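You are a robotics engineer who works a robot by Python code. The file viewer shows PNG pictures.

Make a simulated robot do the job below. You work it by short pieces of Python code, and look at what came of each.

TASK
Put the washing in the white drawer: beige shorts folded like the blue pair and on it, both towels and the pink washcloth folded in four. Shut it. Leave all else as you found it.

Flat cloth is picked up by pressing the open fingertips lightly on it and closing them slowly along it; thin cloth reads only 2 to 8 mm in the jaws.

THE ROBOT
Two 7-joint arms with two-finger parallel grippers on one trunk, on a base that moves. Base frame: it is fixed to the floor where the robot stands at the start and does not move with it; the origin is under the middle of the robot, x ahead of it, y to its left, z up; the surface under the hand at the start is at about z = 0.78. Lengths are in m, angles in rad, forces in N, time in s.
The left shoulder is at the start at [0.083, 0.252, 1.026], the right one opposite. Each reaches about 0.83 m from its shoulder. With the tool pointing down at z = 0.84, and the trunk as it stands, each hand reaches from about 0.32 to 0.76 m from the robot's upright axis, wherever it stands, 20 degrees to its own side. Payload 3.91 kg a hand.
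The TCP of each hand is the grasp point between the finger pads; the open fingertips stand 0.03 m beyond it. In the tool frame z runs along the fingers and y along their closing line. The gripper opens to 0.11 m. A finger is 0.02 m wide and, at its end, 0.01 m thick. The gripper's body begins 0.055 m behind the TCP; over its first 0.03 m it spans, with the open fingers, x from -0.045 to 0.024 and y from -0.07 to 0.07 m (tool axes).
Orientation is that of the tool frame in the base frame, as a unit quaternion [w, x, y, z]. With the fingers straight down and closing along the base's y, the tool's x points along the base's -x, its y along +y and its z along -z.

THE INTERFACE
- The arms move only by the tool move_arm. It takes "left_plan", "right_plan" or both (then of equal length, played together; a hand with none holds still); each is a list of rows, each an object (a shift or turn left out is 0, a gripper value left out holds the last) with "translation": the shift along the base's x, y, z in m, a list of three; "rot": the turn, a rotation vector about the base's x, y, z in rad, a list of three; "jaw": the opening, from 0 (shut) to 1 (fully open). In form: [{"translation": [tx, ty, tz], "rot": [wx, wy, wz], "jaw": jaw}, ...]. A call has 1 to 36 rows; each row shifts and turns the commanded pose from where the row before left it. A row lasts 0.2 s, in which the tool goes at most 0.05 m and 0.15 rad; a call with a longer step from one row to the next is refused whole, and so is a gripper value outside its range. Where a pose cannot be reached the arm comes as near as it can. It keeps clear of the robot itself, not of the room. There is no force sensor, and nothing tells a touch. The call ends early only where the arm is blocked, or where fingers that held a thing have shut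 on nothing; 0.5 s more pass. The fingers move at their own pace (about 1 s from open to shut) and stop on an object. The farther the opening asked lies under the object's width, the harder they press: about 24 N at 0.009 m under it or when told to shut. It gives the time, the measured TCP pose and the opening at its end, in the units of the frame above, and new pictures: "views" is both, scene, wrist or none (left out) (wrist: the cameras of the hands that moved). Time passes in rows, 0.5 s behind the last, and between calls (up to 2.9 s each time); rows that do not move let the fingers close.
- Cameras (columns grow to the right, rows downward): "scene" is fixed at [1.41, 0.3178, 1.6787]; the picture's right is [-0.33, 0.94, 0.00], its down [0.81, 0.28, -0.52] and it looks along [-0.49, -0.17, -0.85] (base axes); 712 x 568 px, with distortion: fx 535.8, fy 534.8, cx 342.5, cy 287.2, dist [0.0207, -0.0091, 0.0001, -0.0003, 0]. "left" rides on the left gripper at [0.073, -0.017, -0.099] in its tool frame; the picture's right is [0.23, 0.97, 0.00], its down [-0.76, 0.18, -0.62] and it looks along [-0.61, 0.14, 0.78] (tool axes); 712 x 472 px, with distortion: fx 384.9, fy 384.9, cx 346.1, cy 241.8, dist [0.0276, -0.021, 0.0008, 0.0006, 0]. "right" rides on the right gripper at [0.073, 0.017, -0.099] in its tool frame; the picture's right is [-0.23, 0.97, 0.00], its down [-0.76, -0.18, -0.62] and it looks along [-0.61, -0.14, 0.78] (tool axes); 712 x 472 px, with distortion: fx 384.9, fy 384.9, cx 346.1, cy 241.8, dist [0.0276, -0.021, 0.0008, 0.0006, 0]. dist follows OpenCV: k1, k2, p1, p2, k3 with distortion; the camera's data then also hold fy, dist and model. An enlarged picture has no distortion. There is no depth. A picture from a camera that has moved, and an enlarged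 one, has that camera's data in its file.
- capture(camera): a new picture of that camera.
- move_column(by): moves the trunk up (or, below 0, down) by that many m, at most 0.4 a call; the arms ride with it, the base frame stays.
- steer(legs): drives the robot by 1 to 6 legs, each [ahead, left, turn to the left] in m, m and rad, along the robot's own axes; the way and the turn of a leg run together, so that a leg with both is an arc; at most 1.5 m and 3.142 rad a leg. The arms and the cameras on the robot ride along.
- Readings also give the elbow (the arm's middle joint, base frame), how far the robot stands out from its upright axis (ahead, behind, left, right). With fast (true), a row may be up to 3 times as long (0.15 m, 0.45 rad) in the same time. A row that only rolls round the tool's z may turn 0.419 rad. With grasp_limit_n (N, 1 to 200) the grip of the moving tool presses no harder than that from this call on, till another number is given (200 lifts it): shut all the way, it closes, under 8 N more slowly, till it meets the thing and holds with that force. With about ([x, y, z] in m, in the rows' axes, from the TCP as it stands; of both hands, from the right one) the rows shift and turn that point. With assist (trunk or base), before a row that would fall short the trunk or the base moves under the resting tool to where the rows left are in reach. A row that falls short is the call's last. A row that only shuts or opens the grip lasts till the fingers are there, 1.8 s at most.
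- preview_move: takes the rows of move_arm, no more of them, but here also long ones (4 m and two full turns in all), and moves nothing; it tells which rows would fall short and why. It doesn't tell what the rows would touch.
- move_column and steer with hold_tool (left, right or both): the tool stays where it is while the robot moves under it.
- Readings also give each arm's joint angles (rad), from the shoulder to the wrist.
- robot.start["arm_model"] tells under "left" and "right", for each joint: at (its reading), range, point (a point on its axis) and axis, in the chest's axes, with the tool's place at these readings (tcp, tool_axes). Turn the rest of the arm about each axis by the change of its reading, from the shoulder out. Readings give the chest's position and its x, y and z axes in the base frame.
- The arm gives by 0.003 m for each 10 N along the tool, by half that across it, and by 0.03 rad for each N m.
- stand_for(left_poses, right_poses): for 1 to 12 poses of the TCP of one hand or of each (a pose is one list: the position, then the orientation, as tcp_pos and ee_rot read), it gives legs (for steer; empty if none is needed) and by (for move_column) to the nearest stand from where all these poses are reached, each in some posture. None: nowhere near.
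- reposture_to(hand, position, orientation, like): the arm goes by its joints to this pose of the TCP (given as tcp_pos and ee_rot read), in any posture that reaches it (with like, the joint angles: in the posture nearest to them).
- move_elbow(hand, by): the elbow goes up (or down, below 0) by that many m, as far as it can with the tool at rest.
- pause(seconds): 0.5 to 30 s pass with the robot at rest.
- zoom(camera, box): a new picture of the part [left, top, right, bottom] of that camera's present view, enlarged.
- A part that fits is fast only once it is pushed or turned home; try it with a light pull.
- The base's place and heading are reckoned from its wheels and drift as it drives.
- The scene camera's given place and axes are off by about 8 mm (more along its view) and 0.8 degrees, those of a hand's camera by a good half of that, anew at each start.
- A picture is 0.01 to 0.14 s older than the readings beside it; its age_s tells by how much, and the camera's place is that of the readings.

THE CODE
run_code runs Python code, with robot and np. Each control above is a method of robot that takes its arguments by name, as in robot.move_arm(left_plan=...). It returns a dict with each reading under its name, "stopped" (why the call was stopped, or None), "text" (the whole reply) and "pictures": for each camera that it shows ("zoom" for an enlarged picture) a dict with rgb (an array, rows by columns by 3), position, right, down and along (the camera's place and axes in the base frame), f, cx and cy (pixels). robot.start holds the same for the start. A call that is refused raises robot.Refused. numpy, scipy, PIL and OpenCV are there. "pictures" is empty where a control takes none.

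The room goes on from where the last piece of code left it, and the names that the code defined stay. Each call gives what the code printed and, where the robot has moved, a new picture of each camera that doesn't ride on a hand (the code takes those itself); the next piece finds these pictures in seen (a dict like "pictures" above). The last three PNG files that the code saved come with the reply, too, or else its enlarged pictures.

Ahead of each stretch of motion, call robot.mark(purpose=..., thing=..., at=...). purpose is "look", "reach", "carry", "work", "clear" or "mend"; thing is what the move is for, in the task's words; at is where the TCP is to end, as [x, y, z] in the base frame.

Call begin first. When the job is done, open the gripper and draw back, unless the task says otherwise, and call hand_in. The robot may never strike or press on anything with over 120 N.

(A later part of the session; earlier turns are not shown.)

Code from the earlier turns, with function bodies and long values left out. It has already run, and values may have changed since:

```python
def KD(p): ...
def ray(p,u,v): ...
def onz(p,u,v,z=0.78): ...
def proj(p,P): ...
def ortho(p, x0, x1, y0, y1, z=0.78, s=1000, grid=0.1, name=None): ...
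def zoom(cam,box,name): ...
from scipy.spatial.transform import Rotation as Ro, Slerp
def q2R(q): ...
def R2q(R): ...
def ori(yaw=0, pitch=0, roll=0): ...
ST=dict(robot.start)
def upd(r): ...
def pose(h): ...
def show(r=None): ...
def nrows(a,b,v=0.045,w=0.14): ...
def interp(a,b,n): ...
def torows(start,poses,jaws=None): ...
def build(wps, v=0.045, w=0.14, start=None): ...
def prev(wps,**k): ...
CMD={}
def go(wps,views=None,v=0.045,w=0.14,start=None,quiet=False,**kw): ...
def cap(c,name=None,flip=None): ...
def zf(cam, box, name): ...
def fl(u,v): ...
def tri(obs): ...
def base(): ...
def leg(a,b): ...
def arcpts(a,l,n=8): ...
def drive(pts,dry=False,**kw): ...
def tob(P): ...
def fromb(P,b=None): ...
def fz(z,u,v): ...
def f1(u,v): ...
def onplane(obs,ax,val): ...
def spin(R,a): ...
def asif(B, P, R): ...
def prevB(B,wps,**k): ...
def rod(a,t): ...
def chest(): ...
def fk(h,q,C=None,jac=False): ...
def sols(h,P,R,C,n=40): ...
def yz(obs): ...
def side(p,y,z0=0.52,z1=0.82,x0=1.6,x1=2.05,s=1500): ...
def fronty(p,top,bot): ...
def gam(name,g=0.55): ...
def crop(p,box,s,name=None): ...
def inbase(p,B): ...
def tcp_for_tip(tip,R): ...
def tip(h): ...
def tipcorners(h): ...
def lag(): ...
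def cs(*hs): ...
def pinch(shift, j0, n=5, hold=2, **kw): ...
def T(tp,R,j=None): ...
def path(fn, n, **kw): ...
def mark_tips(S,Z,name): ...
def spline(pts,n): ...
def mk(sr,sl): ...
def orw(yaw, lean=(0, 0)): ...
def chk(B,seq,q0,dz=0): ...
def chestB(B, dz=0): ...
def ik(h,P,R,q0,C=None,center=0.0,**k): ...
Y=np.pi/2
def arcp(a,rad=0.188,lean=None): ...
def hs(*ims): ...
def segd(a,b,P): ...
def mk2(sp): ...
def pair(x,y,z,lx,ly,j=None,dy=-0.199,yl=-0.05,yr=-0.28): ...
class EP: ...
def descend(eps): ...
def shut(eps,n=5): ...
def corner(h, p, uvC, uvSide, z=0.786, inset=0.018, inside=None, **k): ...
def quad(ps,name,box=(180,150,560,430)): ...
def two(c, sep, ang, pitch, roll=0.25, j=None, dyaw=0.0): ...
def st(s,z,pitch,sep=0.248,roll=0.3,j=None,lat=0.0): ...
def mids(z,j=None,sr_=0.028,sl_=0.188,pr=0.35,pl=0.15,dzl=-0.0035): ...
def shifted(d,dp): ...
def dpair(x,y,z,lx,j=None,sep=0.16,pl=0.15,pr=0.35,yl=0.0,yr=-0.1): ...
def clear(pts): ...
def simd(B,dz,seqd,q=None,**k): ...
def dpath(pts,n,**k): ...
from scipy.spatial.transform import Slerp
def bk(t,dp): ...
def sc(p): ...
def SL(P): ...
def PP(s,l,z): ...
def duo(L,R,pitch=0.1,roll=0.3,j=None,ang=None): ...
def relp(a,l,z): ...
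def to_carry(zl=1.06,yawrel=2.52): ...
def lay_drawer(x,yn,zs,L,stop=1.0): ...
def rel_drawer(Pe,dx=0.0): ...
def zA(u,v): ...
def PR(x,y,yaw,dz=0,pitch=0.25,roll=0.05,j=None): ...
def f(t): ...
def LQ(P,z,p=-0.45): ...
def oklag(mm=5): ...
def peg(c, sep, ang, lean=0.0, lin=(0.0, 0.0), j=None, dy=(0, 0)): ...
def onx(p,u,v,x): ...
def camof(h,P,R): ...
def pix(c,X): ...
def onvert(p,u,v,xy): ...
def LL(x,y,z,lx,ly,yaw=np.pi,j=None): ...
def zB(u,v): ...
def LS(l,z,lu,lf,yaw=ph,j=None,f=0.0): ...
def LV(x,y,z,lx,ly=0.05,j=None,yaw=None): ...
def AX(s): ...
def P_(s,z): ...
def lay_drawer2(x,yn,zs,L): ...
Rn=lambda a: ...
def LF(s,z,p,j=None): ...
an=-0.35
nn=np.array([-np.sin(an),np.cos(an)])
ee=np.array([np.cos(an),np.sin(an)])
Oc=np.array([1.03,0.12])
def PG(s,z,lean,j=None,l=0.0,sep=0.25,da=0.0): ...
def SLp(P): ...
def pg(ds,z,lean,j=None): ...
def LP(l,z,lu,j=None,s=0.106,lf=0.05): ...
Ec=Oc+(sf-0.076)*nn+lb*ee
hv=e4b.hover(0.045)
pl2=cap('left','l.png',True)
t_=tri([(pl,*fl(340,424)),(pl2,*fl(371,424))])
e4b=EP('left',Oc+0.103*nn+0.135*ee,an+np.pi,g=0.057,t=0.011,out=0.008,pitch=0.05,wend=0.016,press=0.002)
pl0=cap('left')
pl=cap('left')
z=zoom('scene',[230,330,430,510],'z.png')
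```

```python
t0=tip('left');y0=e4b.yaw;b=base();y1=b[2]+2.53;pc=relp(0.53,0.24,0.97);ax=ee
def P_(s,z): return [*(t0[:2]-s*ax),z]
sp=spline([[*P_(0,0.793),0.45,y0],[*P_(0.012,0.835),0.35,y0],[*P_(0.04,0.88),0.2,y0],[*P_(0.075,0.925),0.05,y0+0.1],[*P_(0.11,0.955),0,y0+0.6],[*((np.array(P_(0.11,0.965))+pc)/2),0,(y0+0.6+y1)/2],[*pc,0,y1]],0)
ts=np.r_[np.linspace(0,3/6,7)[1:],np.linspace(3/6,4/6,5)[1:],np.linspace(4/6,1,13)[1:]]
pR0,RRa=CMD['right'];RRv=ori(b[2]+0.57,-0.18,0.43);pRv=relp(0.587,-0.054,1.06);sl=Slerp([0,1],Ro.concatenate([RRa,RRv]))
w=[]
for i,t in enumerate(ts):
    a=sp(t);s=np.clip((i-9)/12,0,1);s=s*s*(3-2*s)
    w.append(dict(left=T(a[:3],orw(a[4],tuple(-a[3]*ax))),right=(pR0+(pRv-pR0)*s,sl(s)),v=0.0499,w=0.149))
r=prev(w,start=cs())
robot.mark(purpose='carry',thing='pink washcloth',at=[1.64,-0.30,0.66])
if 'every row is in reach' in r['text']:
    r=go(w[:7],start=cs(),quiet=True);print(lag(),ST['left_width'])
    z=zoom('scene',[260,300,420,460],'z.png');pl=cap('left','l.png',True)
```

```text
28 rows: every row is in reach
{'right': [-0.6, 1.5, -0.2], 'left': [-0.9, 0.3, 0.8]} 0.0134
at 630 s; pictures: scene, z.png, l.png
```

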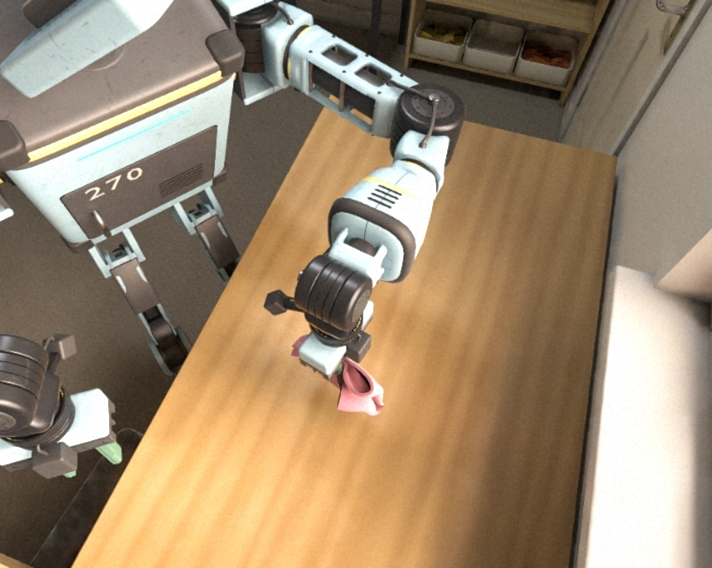

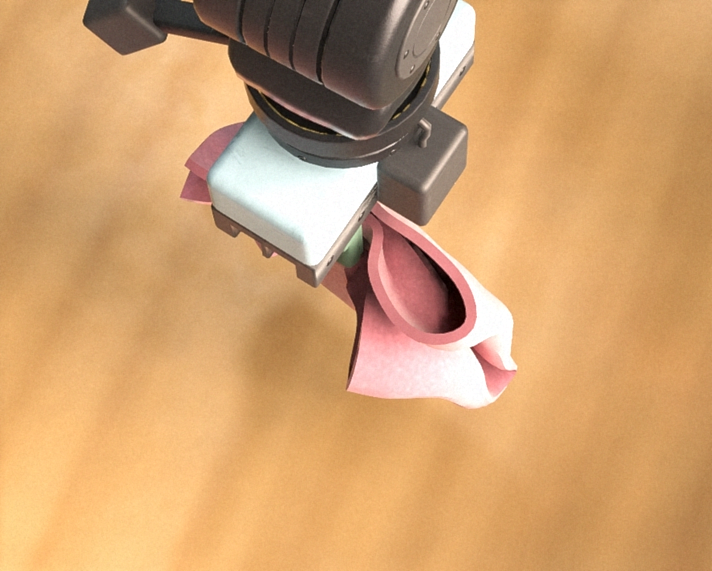

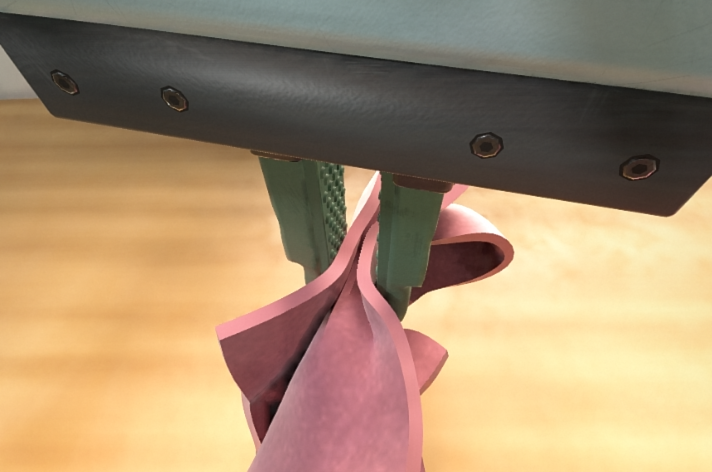

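```python
r=go(w[7:],start=cs(),quiet=True);print(lag(),ST['left_width'])
z=zoom('scene',[340,270,500,430],'z.png')
if oklag():
    drive([[0.87,-0.55,0.93],[1.03,-0.735,0.8],[1.36,-0.755,0.62]])
    CMD['left']=pose('left');CMD['right']=pose('right')
pl=cap('left','l.png',True);pr=cap('right','r.png',True)
```

```text
{'right': [-0.8, 1.7, -0.6], 'left': [-0.3, 0.3, 0.6]} 0.0124
left [ 1.6447 -0.2384  1.0002] z [-0.  0. -1.] y [ 0.01 -1.   -0.  ] w 0.0124 elbow [1.3438, -0.183, 1.151] q [1.97, 0.782, -1.419, 1.688, -1.583, 1.702, 0.288]
right [ 1.8634 -0.4424  1.0595] z [-0.45  0.   -0.89] y [-0.82  0.4   0.41] w 0.0438 elbow [1.8239, -0.72, 1.1781] q [2.054, 0.086, -1.353, 0.719, -1.248, 1.876, -2.937]
t 643.1 base [1.3602, -0.7453, 0.623] out [0.72, 0.28, 0.54, 0.33] chest [1.3927, -0.722, 1.164] [-0.418, 0.097]
at 644 s; pictures: scene, z.png, l.png, r.png
```

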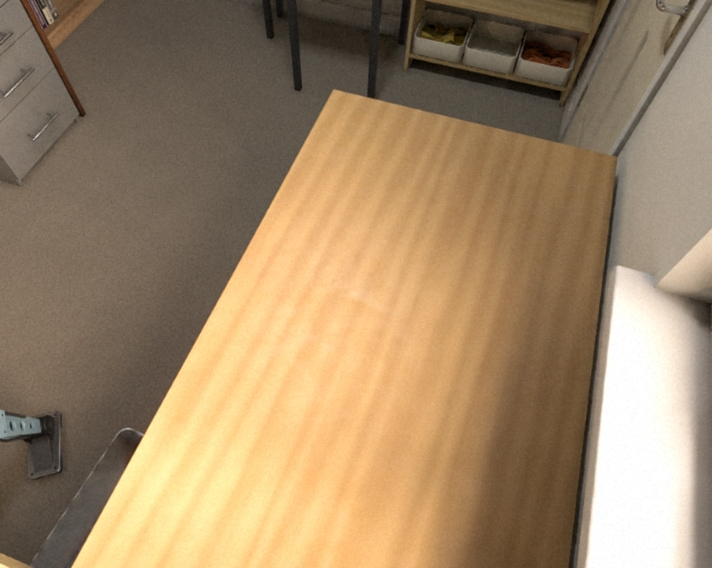

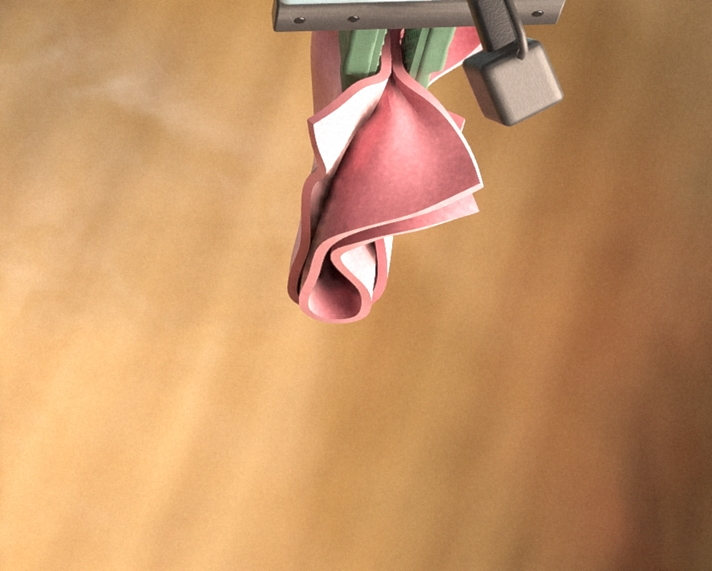

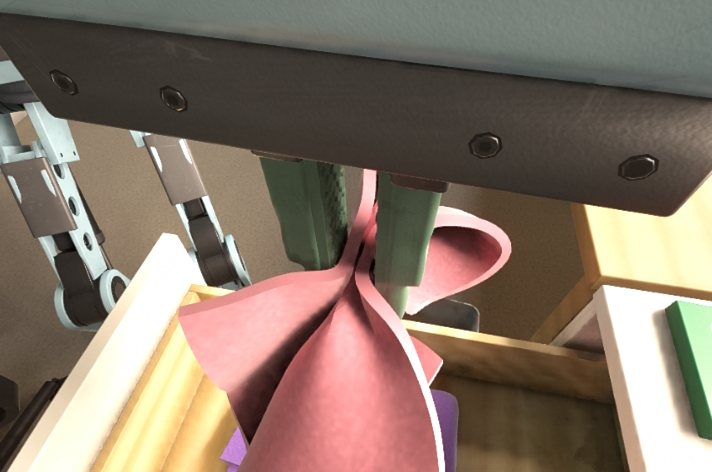

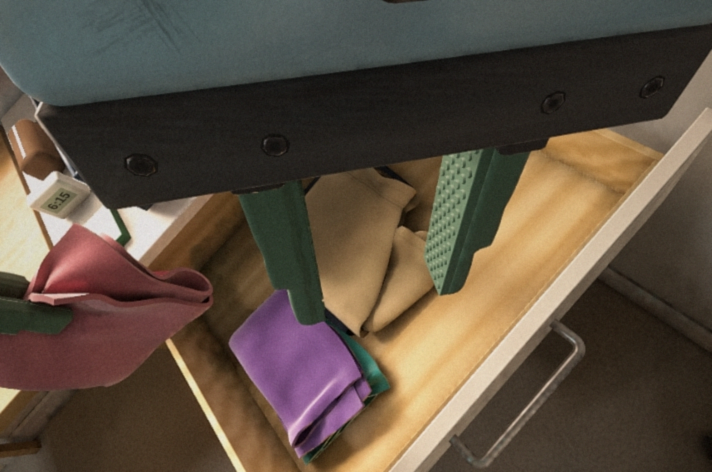

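```python
for n_,uv,z_ in [('green 3rd',(390,387),0.578),('green fold',(306,462),0.58),('purple nose',(231,343),0.605),('purple fold end',(291,443),0.615),('purple corner',(362,376),0.612)]:
    print(n_,onz(pr,*fl(*uv),z_).round(3))
print('L',onz(pl,*fl(193,286),0.72).round(3),onz(pl,*fl(603,286),0.777).round(3))
tl=tip('left');print(tl,onvert(pr,*fl(212,295),tl[:2]+[0.06,0]),onvert(pr,*fl(115,384),tl[:2]+[-0.07,0]))
```

```text
green 3rd [ 1.722 -0.386  0.578]
green fold [ 1.554 -0.38   0.58 ]
purple nose [ 1.554 -0.155  0.605]
purple fold end [ 1.567 -0.354  0.615]
purple corner [ 1.707 -0.355  0.612]
L [ 1.549 -0.459  0.72 ] [ 1.482 -0.044  0.777]
[ 1.64463976 -0.23834024  0.97020012] (array([ 1.69522567, -0.24459214,  0.84564798]), np.float64(0.01130094177618274)) (array([ 1.56510154, -0.24969405,  0.85805455]), np.float64(0.01482857397624641))
at 644 s; pictures: none, as the robot has not moved
```

```python
xg=1.632
sp=spline([[tl[0],tl[1],tl[2],0],[1.638,-0.285,0.85,-0.05],[xg,-0.325,0.765,-0.15],[xg,-0.325,0.725,-0.2],[xg,-0.298,0.688,-0.28],[xg,-0.264,0.652,-0.35],[xg,-0.232,0.625,-0.4]],0)
ts=np.r_[np.linspace(0,2/6,7)[1:],np.linspace(2/6,1,11)[1:]]
w=[dict(left=T(sp(t)[:3],orw(np.pi,(0,sp(t)[3]))),v=0.0499,w=0.149) for t in ts]
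r=prev(w,start=cs('left'))
if 'every row is in reach' in r['text']:
    go(w,start=cs('left'),quiet=True)
pl=cap('left','l.png',True);pr=cap('right','r.png',True);print(tip('left'),ST['left_width'],lag());zf('right',[190,270,430,472],'z.png');gam('z.png',0.6)
```

```text
16 rows: every row is in reach
[ 1.63271765 -0.23204697  0.6255534 ] 0.0122 {'right': [0.0, -0.1, 0.3], 'left': [0.6, -0.1, 0.6]}
at 648 s; pictures: scene, l.png, r.png, z.png
```

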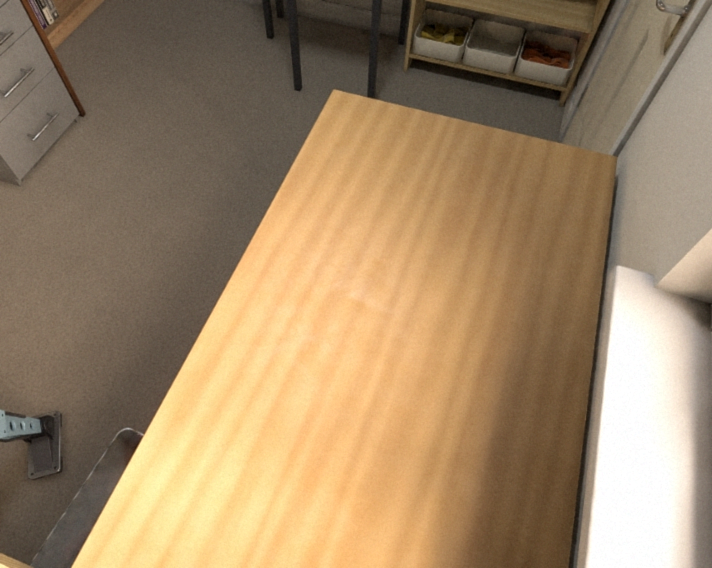

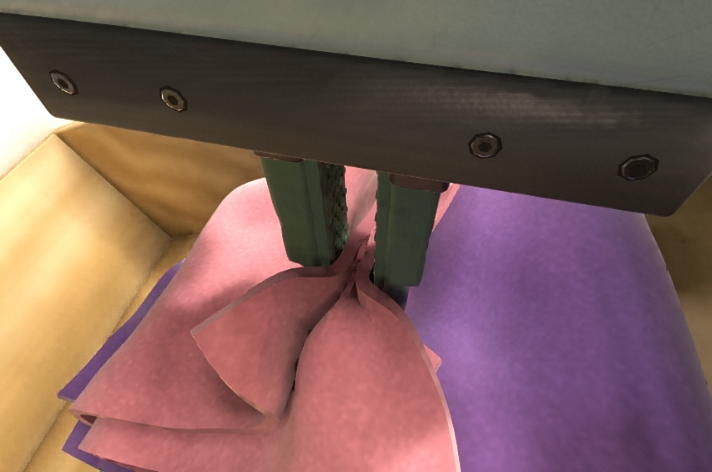

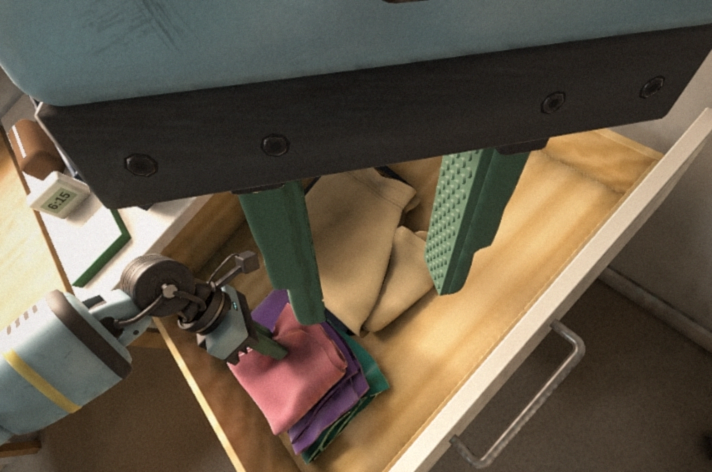

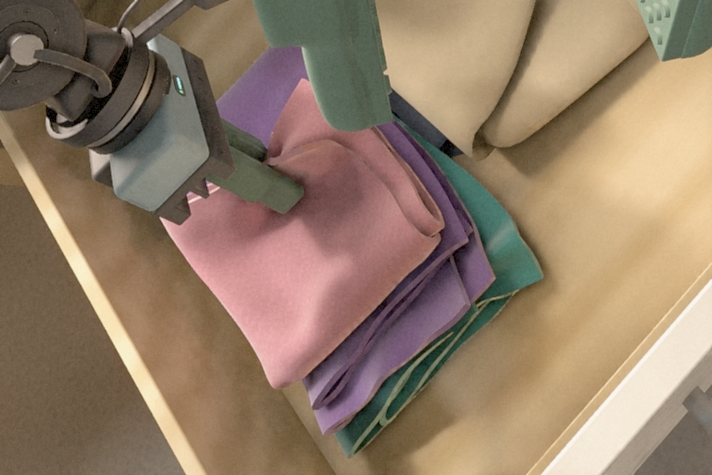

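```python
w=[dict(left=T([xg,-0.232,0.620],Rn(-0.33))),dict(left=T([xg,-0.226,0.620],Rn(-0.2),0.22)),dict(left=T([xg,-0.220,0.620],Rn(-0.12),0.33)),dict(left=T([xg,-0.217,0.621],Rn(-0.08))),dict(left=T([xg+0.006,-0.205,0.6255],Rn(-0.04))),dict(left=T([xg+0.012,-0.188,0.627],Rn(0.0))),dict(left=T([xg+0.016,-0.17,0.628],Rn(0.06))),dict(left=T([xg+0.018,-0.16,0.645],Rn(0.1))),
   dict(left=T([xg+0.025,-0.185,0.70],Rn(0.1),0.5)),dict(left=T([xg+0.05,-0.24,0.80],Rn(0.03)))]
r=prev(w,start=cs('left'))
robot.mark(purpose='clear',thing='pink washcloth',at=list(map(float,w[-1]['left'][0])))
if 'every row is in reach' in r['text']:
    go(w,start=cs('left'),quiet=True)
pl=cap('left','l.png',True);pr=cap('right','r.png',True);print(tip('left'),ST['left_width'],lag());zf('right',[190,270,430,472],'z.png');gam('z.png',0.6)
```

```text
13 rows: every row is in reach
[ 1.68124098 -0.23954019  0.80031542] 0.0544 {'right': [-0.2, 0.0, 0.2], 'left': [-0.7, 0.4, 0.3]}
at 651 s; pictures: scene, l.png, r.png, z.png
```

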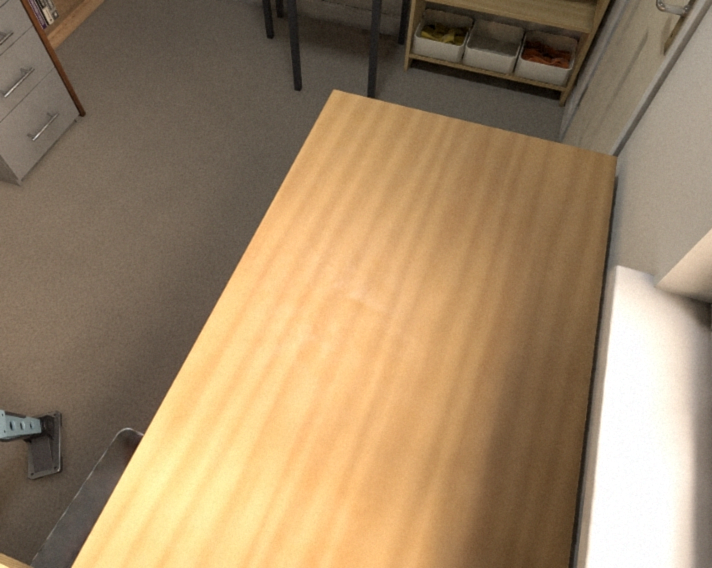

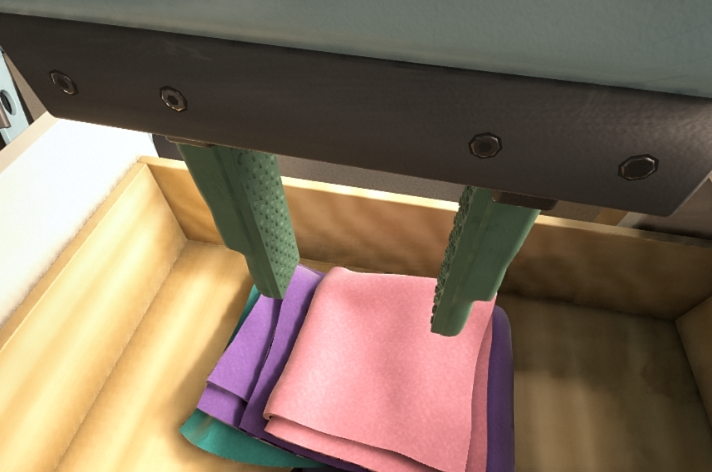

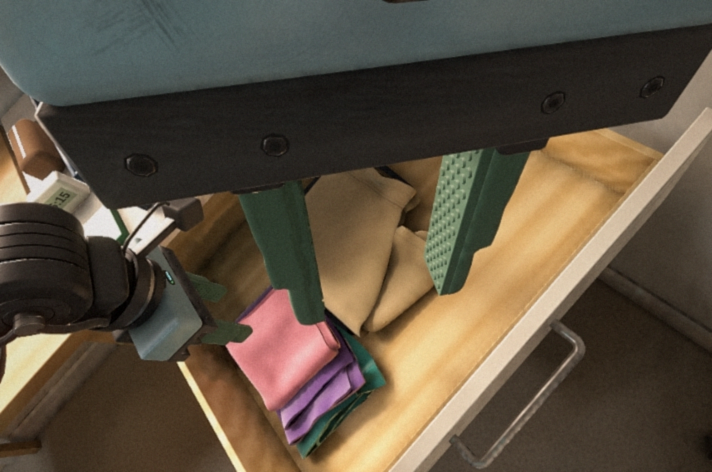

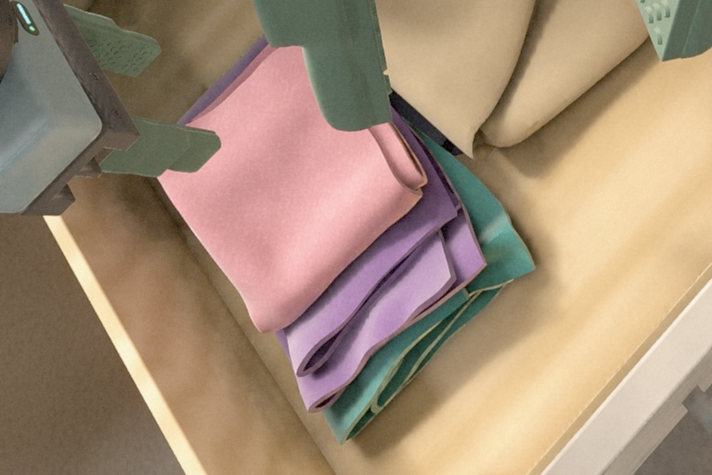

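```python
plB=pl
robot.mark(purpose='reach',thing='white drawer',at=[1.66,-0.53,0.755])
go([dict(left=T([1.715,-0.29,0.87],orw(np.pi,(0.12,0.1))))],start=cs('left'),quiet=True)
pl=cap('left','l.png',True);zz=zf('left',[200,230,560,472],'z.png');gam('z.png',0.75)
for n_,uv,z_ in [('purple top',(243,426),0.612),('purple 3rd',(207,380),0.603),('purple bottom',(197,407),0.597),('green 3rd',(181,430),0.578)]: print(n_,onz(plB,*fl(*uv),z_).round(3))
```

```text
purple top [ 1.712 -0.319  0.612]
purple 3rd [ 1.686 -0.364  0.603]
purple bottom [ 1.705 -0.364  0.597]
green 3rd [ 1.721 -0.376  0.578]
at 652 s; pictures: scene, l.png, z.png
```

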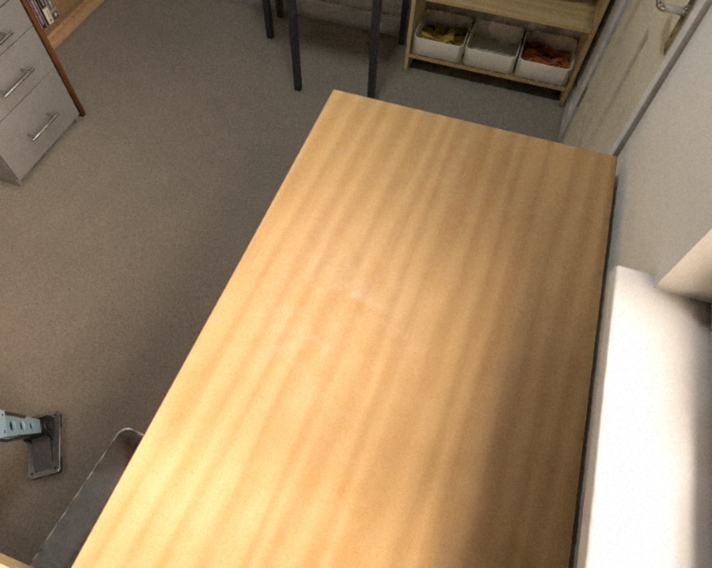

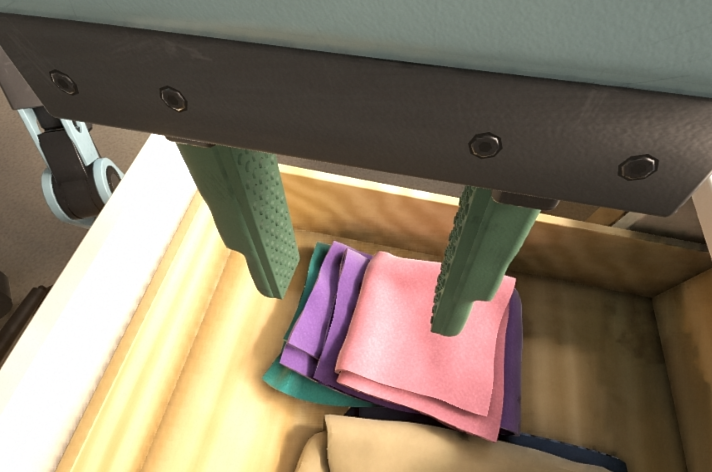

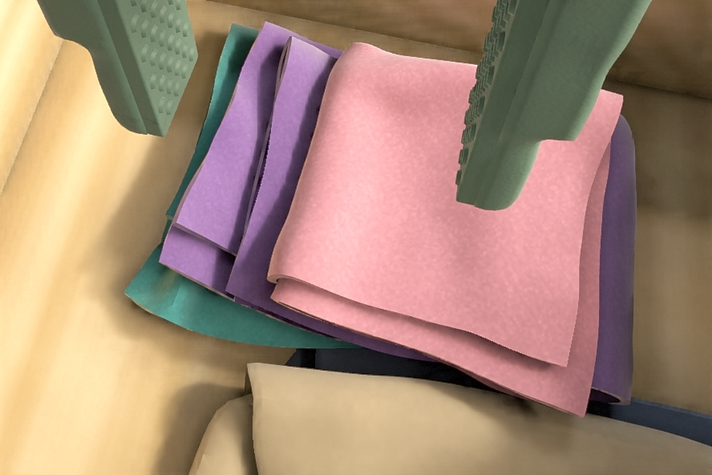

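```python
def zC(u,v): return fl(200+u*360/712,230+v*360/712)
for n_,a,b,z_ in [('purple top',(228,291),(243,426),0.612),('purple 3rd',(176,223),(207,380),0.603),('purple bottom',(160,262),(197,407),0.597),('green 3rd',(124,293),(181,430),0.578),('pink nose top',(269,280),(263,414),0.63),('purple fold',(291,37),None,0.615),('purple fold low',(265,22),None,0.6),('purple nose',(630,402),None,0.6),('purple nose2',(630,120),None,0.6),('pink top',(567,366),None,0.635),('pink 2nd',(585,415),None,0.63),('pink fold',(622,95),None,0.635),('pink nose fold',(358,44),None,0.635)]:
    s=f'{n_} {onz(pl,*zC(*a),z_).round(3)}'
    if b: t_=tri([(pl,*zC(*a)),(plB,*fl(*b))]);s+=f' tri {t_[0].round(3)} {t_[1]}'
    print(s)
zf('left',[255,300,385,420],'z.png');gam('z.png',0.7)
zf('left',[430,330,560,460],'z2.png');gam('z2.png',0.7)
```

```text
purple top [ 1.713 -0.321  0.612] tri [ 1.71  -0.322  0.6  ] [0.0003, 0.0003]
purple 3rd [ 1.686 -0.358  0.603] tri [ 1.691 -0.354  0.627] [0.0, 0.0]
purple bottom [ 1.705 -0.36   0.597] tri [ 1.708 -0.358  0.613] [0.0001, 0.0001]
green 3rd [ 1.722 -0.377  0.578] tri [ 1.721 -0.377  0.574] [0.0002, 0.0002]
pink nose top [ 1.706 -0.303  0.63 ] tri [ 1.705 -0.302  0.633] [0.001, 0.001]
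purple fold [ 1.571 -0.327  0.615]
purple fold low [ 1.558 -0.347  0.6  ]
purple nose [ 1.712 -0.12   0.6  ]
purple nose2 [ 1.563 -0.124  0.6  ]
pink top [ 1.709 -0.163  0.635]
pink 2nd [ 1.726 -0.152  0.63 ]
pink fold [ 1.568 -0.143  0.635]
pink nose fold [ 1.576 -0.288  0.635]
at 652 s; pictures: z.png, z2.png
```

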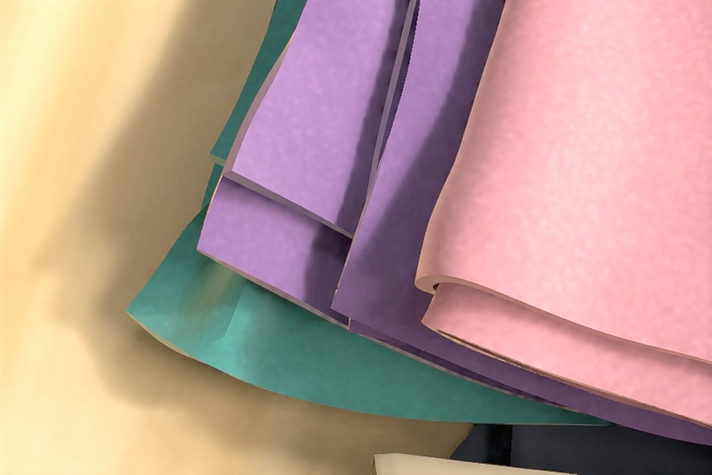

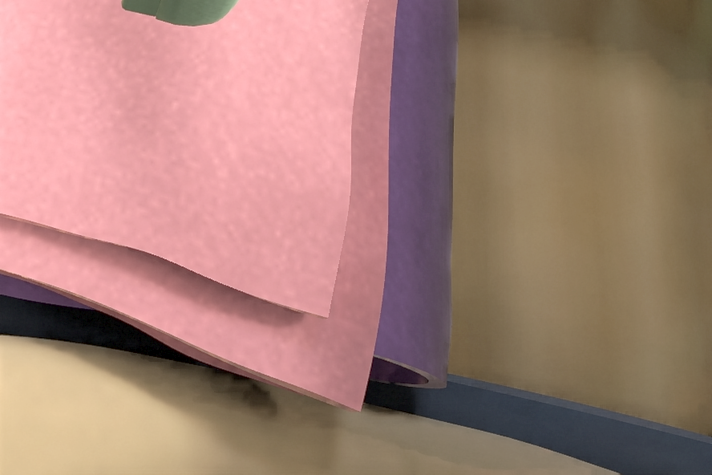

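```python
pr=cap('right','r.png',True);gam('r.png',0.7);zf('right',[370,300,600,472],'z.png');gam('z.png',0.7)
for uv in [(390,468),(470,378),(560,273),(700,113)]: print('inner',onz(pr,*fl(*uv),0.765).round(3))
for uv in [(412,470),(490,380),(580,277)]: print('outer',onz(pr,*fl(*uv),0.765).round(3))
for uv in [(150,270),(200,205)]: print('unit edge',onz(pr,*fl(*uv),0.777).round(3))
for uv in [(470,460),(583,350)]: print('handle',onz(pr,*fl(*uv),0.667).round(3))
```

```text
inner [ 1.721 -0.476  0.765]
inner [ 1.834 -0.468  0.765]
inner [ 1.966 -0.456  0.765]
inner [ 2.172 -0.44   0.765]
outer [ 1.737 -0.49   0.765]
outer [ 1.847 -0.481  0.765]
outer [ 1.975 -0.471  0.765]
unit edge [ 1.597 -0.079  0.777]
unit edge [ 1.71  -0.055  0.777]
handle [ 1.766 -0.519  0.667]
handle [ 1.939 -0.517  0.667]
at 652 s; pictures: r.png, z.png
```

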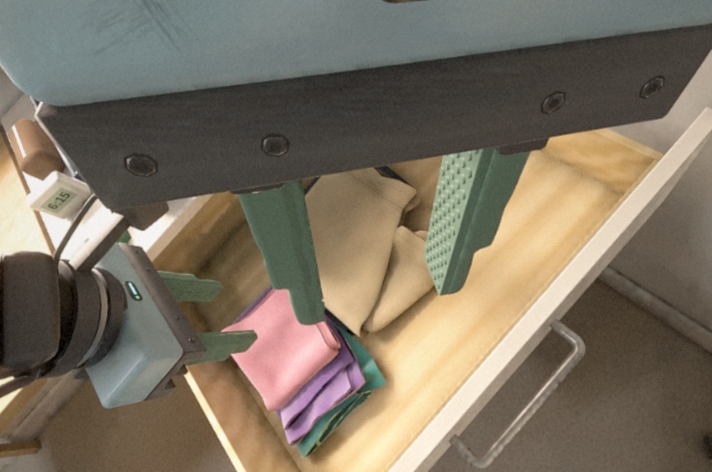

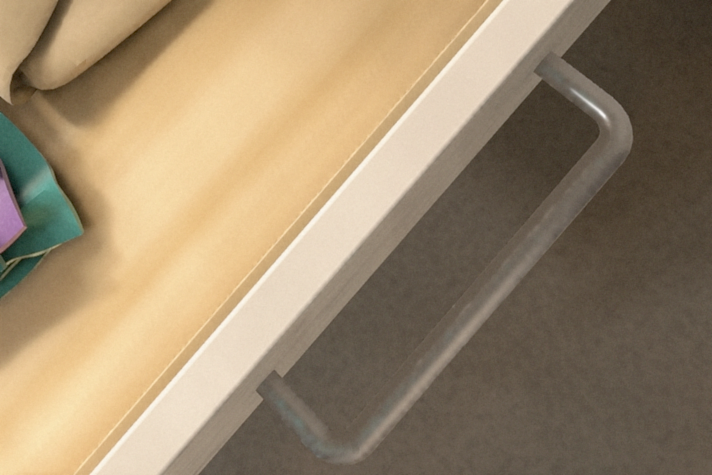

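```python
dv=np.array([-0.078,0.997]);F0=np.array([1.695,-0.4935])
def DP(s,z=0.715,lx=0.15,ly=0.4,j=None,yaw=Y+0.08): return dict(left=T([*(F0+(s-0.010)*dv),z],orw(yaw,(lx,ly)),j))
sp=spline([[1.715,-0.29,0.87,0.12,0.1,np.pi],[1.705,-0.42,0.86,0.13,0.18,2.6],[1.70,-0.52,0.825,0.15,0.28,2.0],[1.698,-0.54,0.765,0.15,0.36,1.72],[*(F0-0.035*dv),0.715,0.15,0.4,Y+0.08]],0)
w=path(lambda t:(lambda a:dict(left=T(a[:3],orw(a[5],(a[3],a[4])),0.0 if t<0.1 else None)))(sp(t)),15)
def push(s0,s1,n,ease=True):
    out=[]
    for i in range(1,n+1):
        t=i/n;t=(0.5-0.5*np.cos(np.pi*t)) if ease else t;s=s0+(s1-s0)*t;k=np.clip(s/0.455,0,1)
        out.append(dict(DP(s,lx=0.15+0.15*k,ly=0.4+0.17*k),v=0.0499))
    return out
wp=push(-0.025,0.425,24)
r=prev(w,start=cs('left'))
r2=prev([w[-1]]+[DP(0.2,lx=0.22,ly=0.48),DP(0.47,lx=0.3,ly=0.57)],start=cs('left'))
if 'every row is in reach' in r['text'] and 'every row is in reach' in r2['text']:
    go(w,start=cs('left'));print(lag())
pl=cap('left','l.png',True);pr=cap('right','r.png',True)
```

```text
20 rows: every row is in reach
22 rows: every row is in reach
left [ 1.6937 -0.5403  0.742 ] z [ 0.15  0.39 -0.91] y [-0.98 -0.04 -0.18] w 0.0 elbow [1.5459, -0.3659, 1.0552] q [1.744, -0.08, -2.068, 1.628, -2.168, 1.466, -0.19]
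right [ 1.8632 -0.4423  1.0599] z [-0.45  0.   -0.89] y [-0.82  0.4   0.41] w 0.0438 elbow [1.825, -0.7201, 1.1781] q [2.056, 0.086, -1.351, 0.719, -1.246, 1.878, -2.936]
t 656.4 base [1.3604, -0.7453, 0.623] out [0.72, 0.28, 0.31, 0.33] chest [1.3923, -0.7216, 1.1633] [-0.418, 0.097]
{'right': [-0.2, 0.1, 0.4], 'left': [0.3, -0.3, -0.3]}
at 656 s; pictures: scene, l.png, r.png
```

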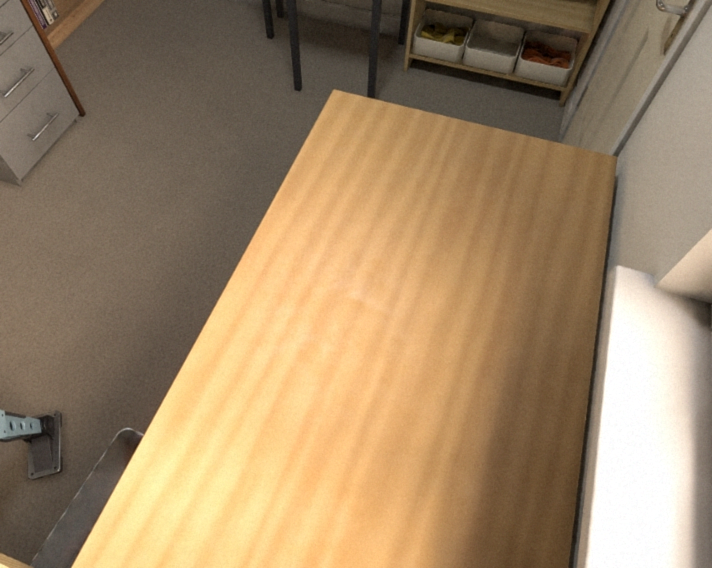

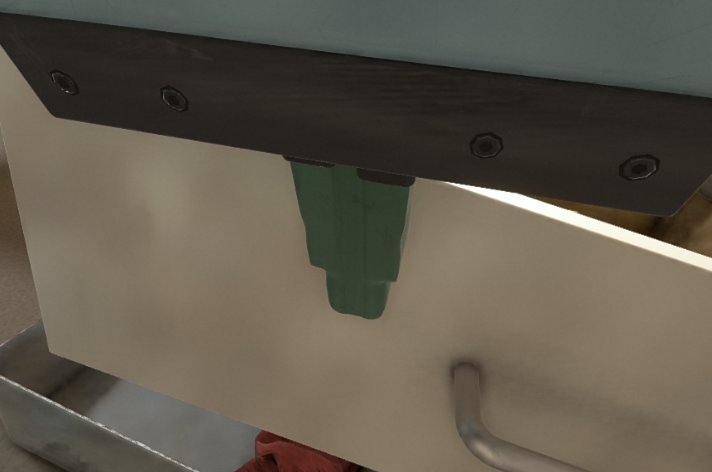

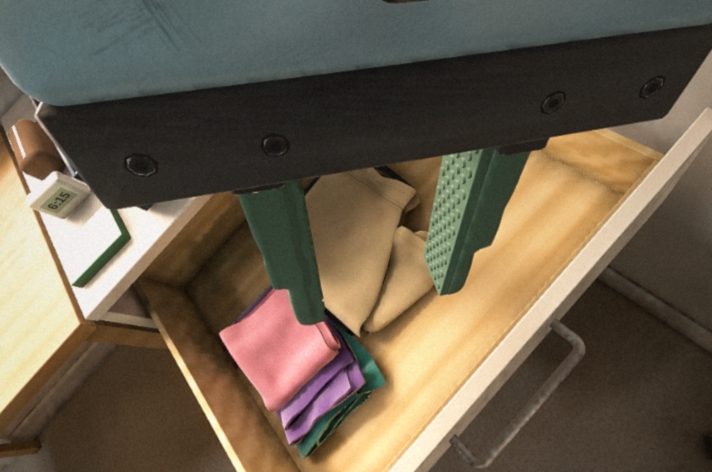

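```python
wp=push(-0.025,0.41,26)
robot.mark(purpose='work',thing='white drawer',at=list(map(float,DP(0.455,lx=0.3,ly=0.57)['left'][0])))
r=go(wp,start=cs('left'));print(lag())
pl=cap('left','l.png',True);pr=cap('right','r.png',True);gam('r.png',0.7)
```

```text
left [ 1.6618 -0.1223  0.7396] z [ 0.29  0.49 -0.82] y [-0.95  0.02 -0.32] w 0.0 elbow [1.3701, -0.1979, 1.093] q [1.843, 0.667, -2.155, 1.433, -2.435, 0.84, -0.759]
right [ 1.8639 -0.4438  1.0598] z [-0.45  0.   -0.89] y [-0.82  0.4   0.41] w 0.0438 elbow [1.8251, -0.7211, 1.1781] q [2.056, 0.086, -1.351, 0.719, -1.248, 1.876, -2.937]
t 661.9 base [1.3605, -0.7454, 0.623] out [0.72, 0.28, 0.52, 0.33] chest [1.3932, -0.7235, 1.1637] [-0.418, 0.097]
{'right': [0.5, -1.4, 0.3], 'left': [6.0, -12.1, 0.2]}
at 662 s; pictures: scene, l.png, r.png
```

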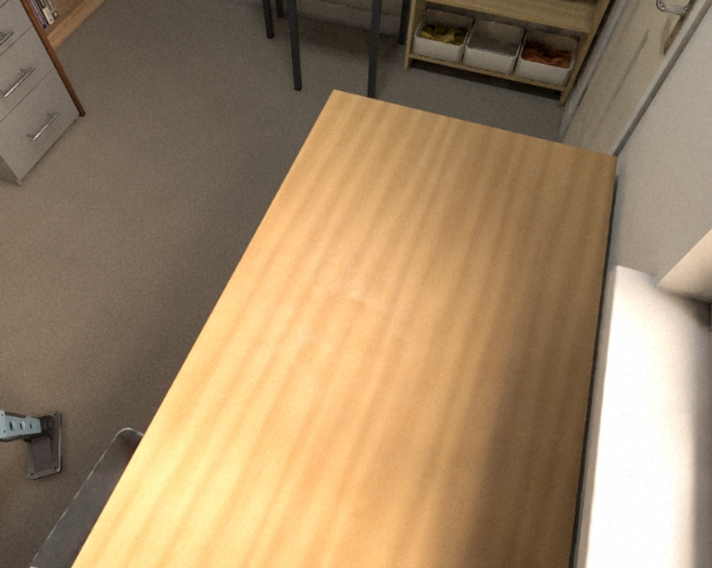

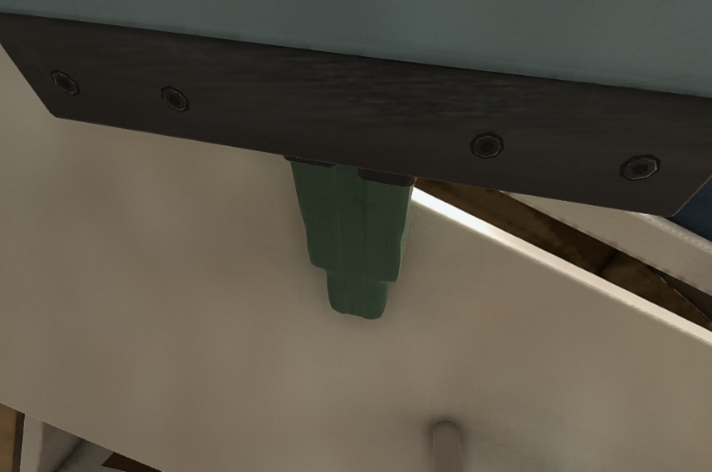

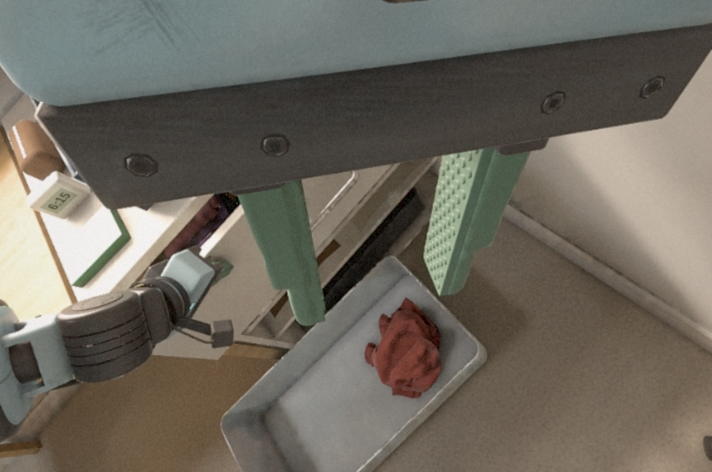

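```python
def sact(): return (tip('left')[:2]-F0)@dv+0.010
print(r['text'][:300]);print(sact())
s=0.41
for k in range(2):
    s+=0.012
    r=go([dict(DP(s,lx=0.15+0.15*min(1,s/0.455),ly=0.4+0.17*min(1,s/0.455)),v=0.0065)],start=cs('left'),quiet=True)
    print(round(s,3),round(sact(),4),lag()['left'],r['stopped'])
    if s-sact()>0.02: break
pl=cap('left','l.png',True);zf('right',[80,170,330,370],'z.png');gam('z.png',0.7)
```

```text
time_s: 661.9
left_tcp_pos: [1.6618, -0.1223, 0.7396]
left_ee_rot: [-0.292, 0.696, -0.653, -0.067]
left_width: 0.0
left_joint angles: [1.843, 0.667, -2.155, 1.433, -2.435, 0.84, -0.759]
left_elbow: [1.3701, -0.1979, 1.093]
right_tcp_pos: [1.8639, -0.4438, 1.0598]
right_ee_rot: [-0.192, -0.533, 0.814
0.39676825181844894
0.422 0.4086 [6.3, -12.1, 0.4] None
0.434 0.4203 [6.3, -12.4, 0.6] None
at 664 s; pictures: scene, l.png, z.png
```

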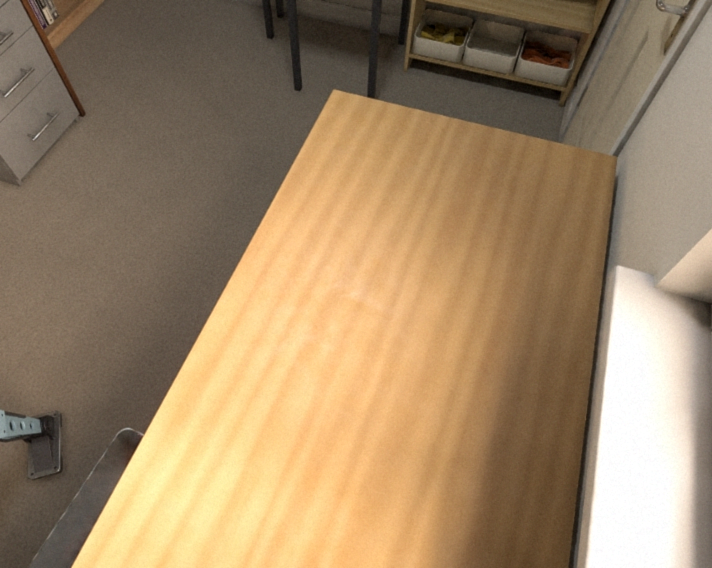

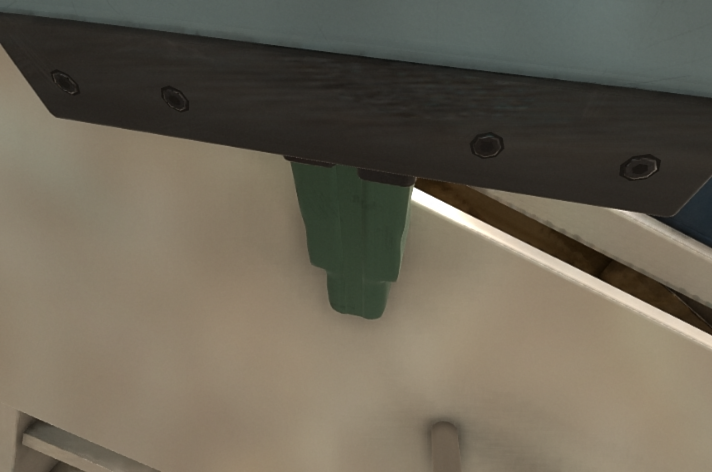

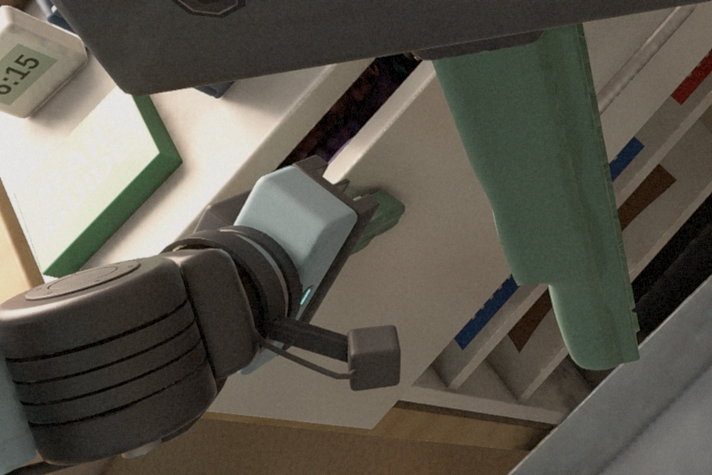

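```python
for k,ds in enumerate((0.02,0.007,0.006,0.005,0.005,0.005,0.005)):
    s+=ds
    r=go([dict(DP(s,lx=0.3,ly=0.57),v=0.0071)],start=cs('left'),quiet=True)
    print(round(s,3),round(sact(),4),lag()['left'],r['stopped'])
    if s-sact()>0.0165 or r['stopped']: break
pl=cap('left','l.png',True);zf('right',[80,170,330,370],'z.png');gam('z.png',0.7)
```

```text
0.454 0.441 [6.4, -11.7, 0.4] None
0.461 0.4487 [6.5, -11.0, 0.4] None
0.467 0.449 [6.8, -16.5, 0.5] None
at 666 s; pictures: scene, l.png, z.png
```

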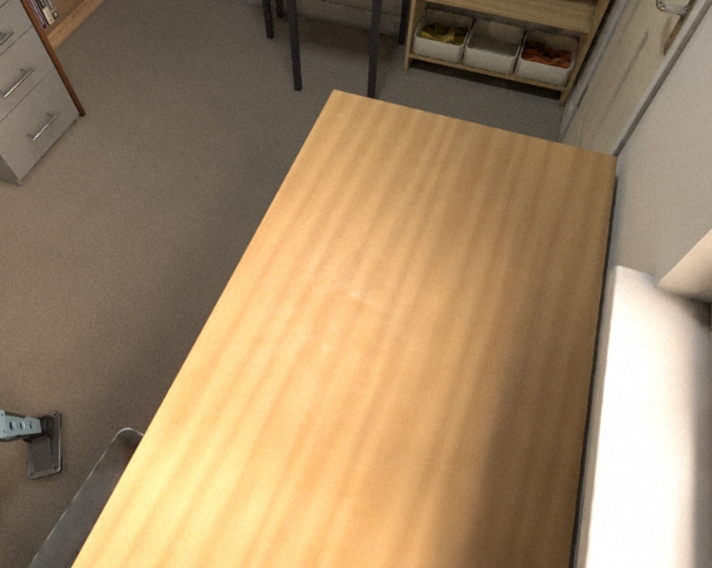

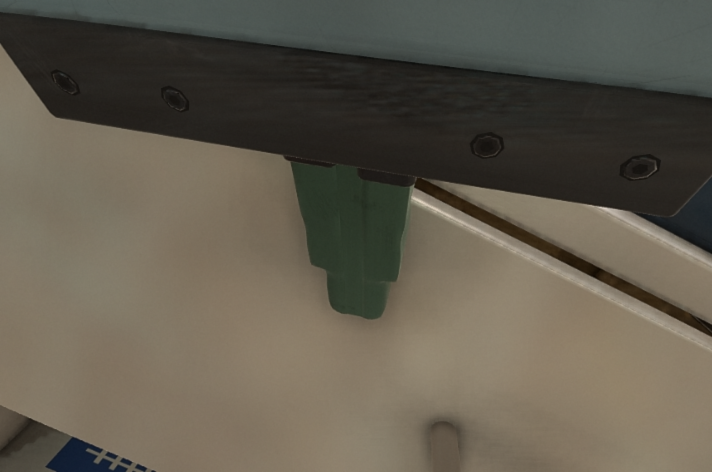

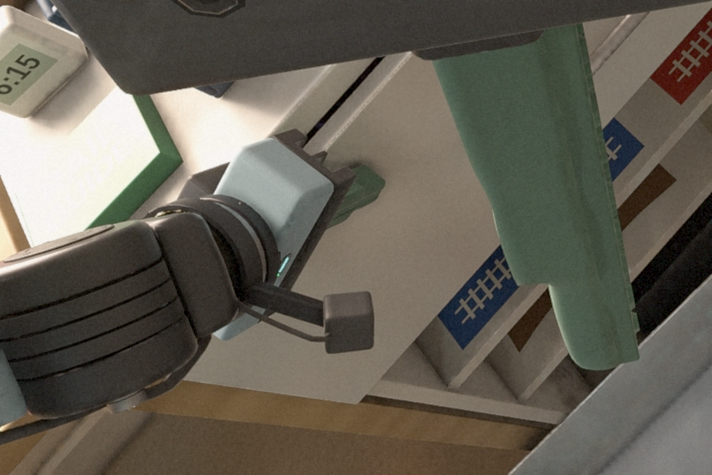

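```python
z0=zf('right',[150,215,230,295],'z2.png');gam('z2.png',0.7)
robot.mark(purpose='clear',thing='white drawer',at=[1.62,-0.17,0.90])
w=[dict(DP(0.42,lx=0.3,ly=0.57),v=0.02),dict(left=T([1.635,-0.11,0.78],orw(Y+0.08,(0.15,0.35)),0.5)),dict(left=T([1.575,-0.075,0.86],orw(Y+0.08,(0.0,0.0))))]
r=prev(w,start=cs('left'))
if 'every row is in reach' in r['text']:
    go(w,start=cs('left'),quiet=True);print(lag())
pl=cap('left','l.png',True);gam('l.png',0.8);pr=cap('right','r.png',True);gam('r.png',0.7)
```

```text
8 rows: every row is in reach
{'right': [-0.3, 0.1, 0.1], 'left': [-0.1, 0.1, 0.2]}
at 668 s; pictures: scene, z2.png, l.png, r.png
```

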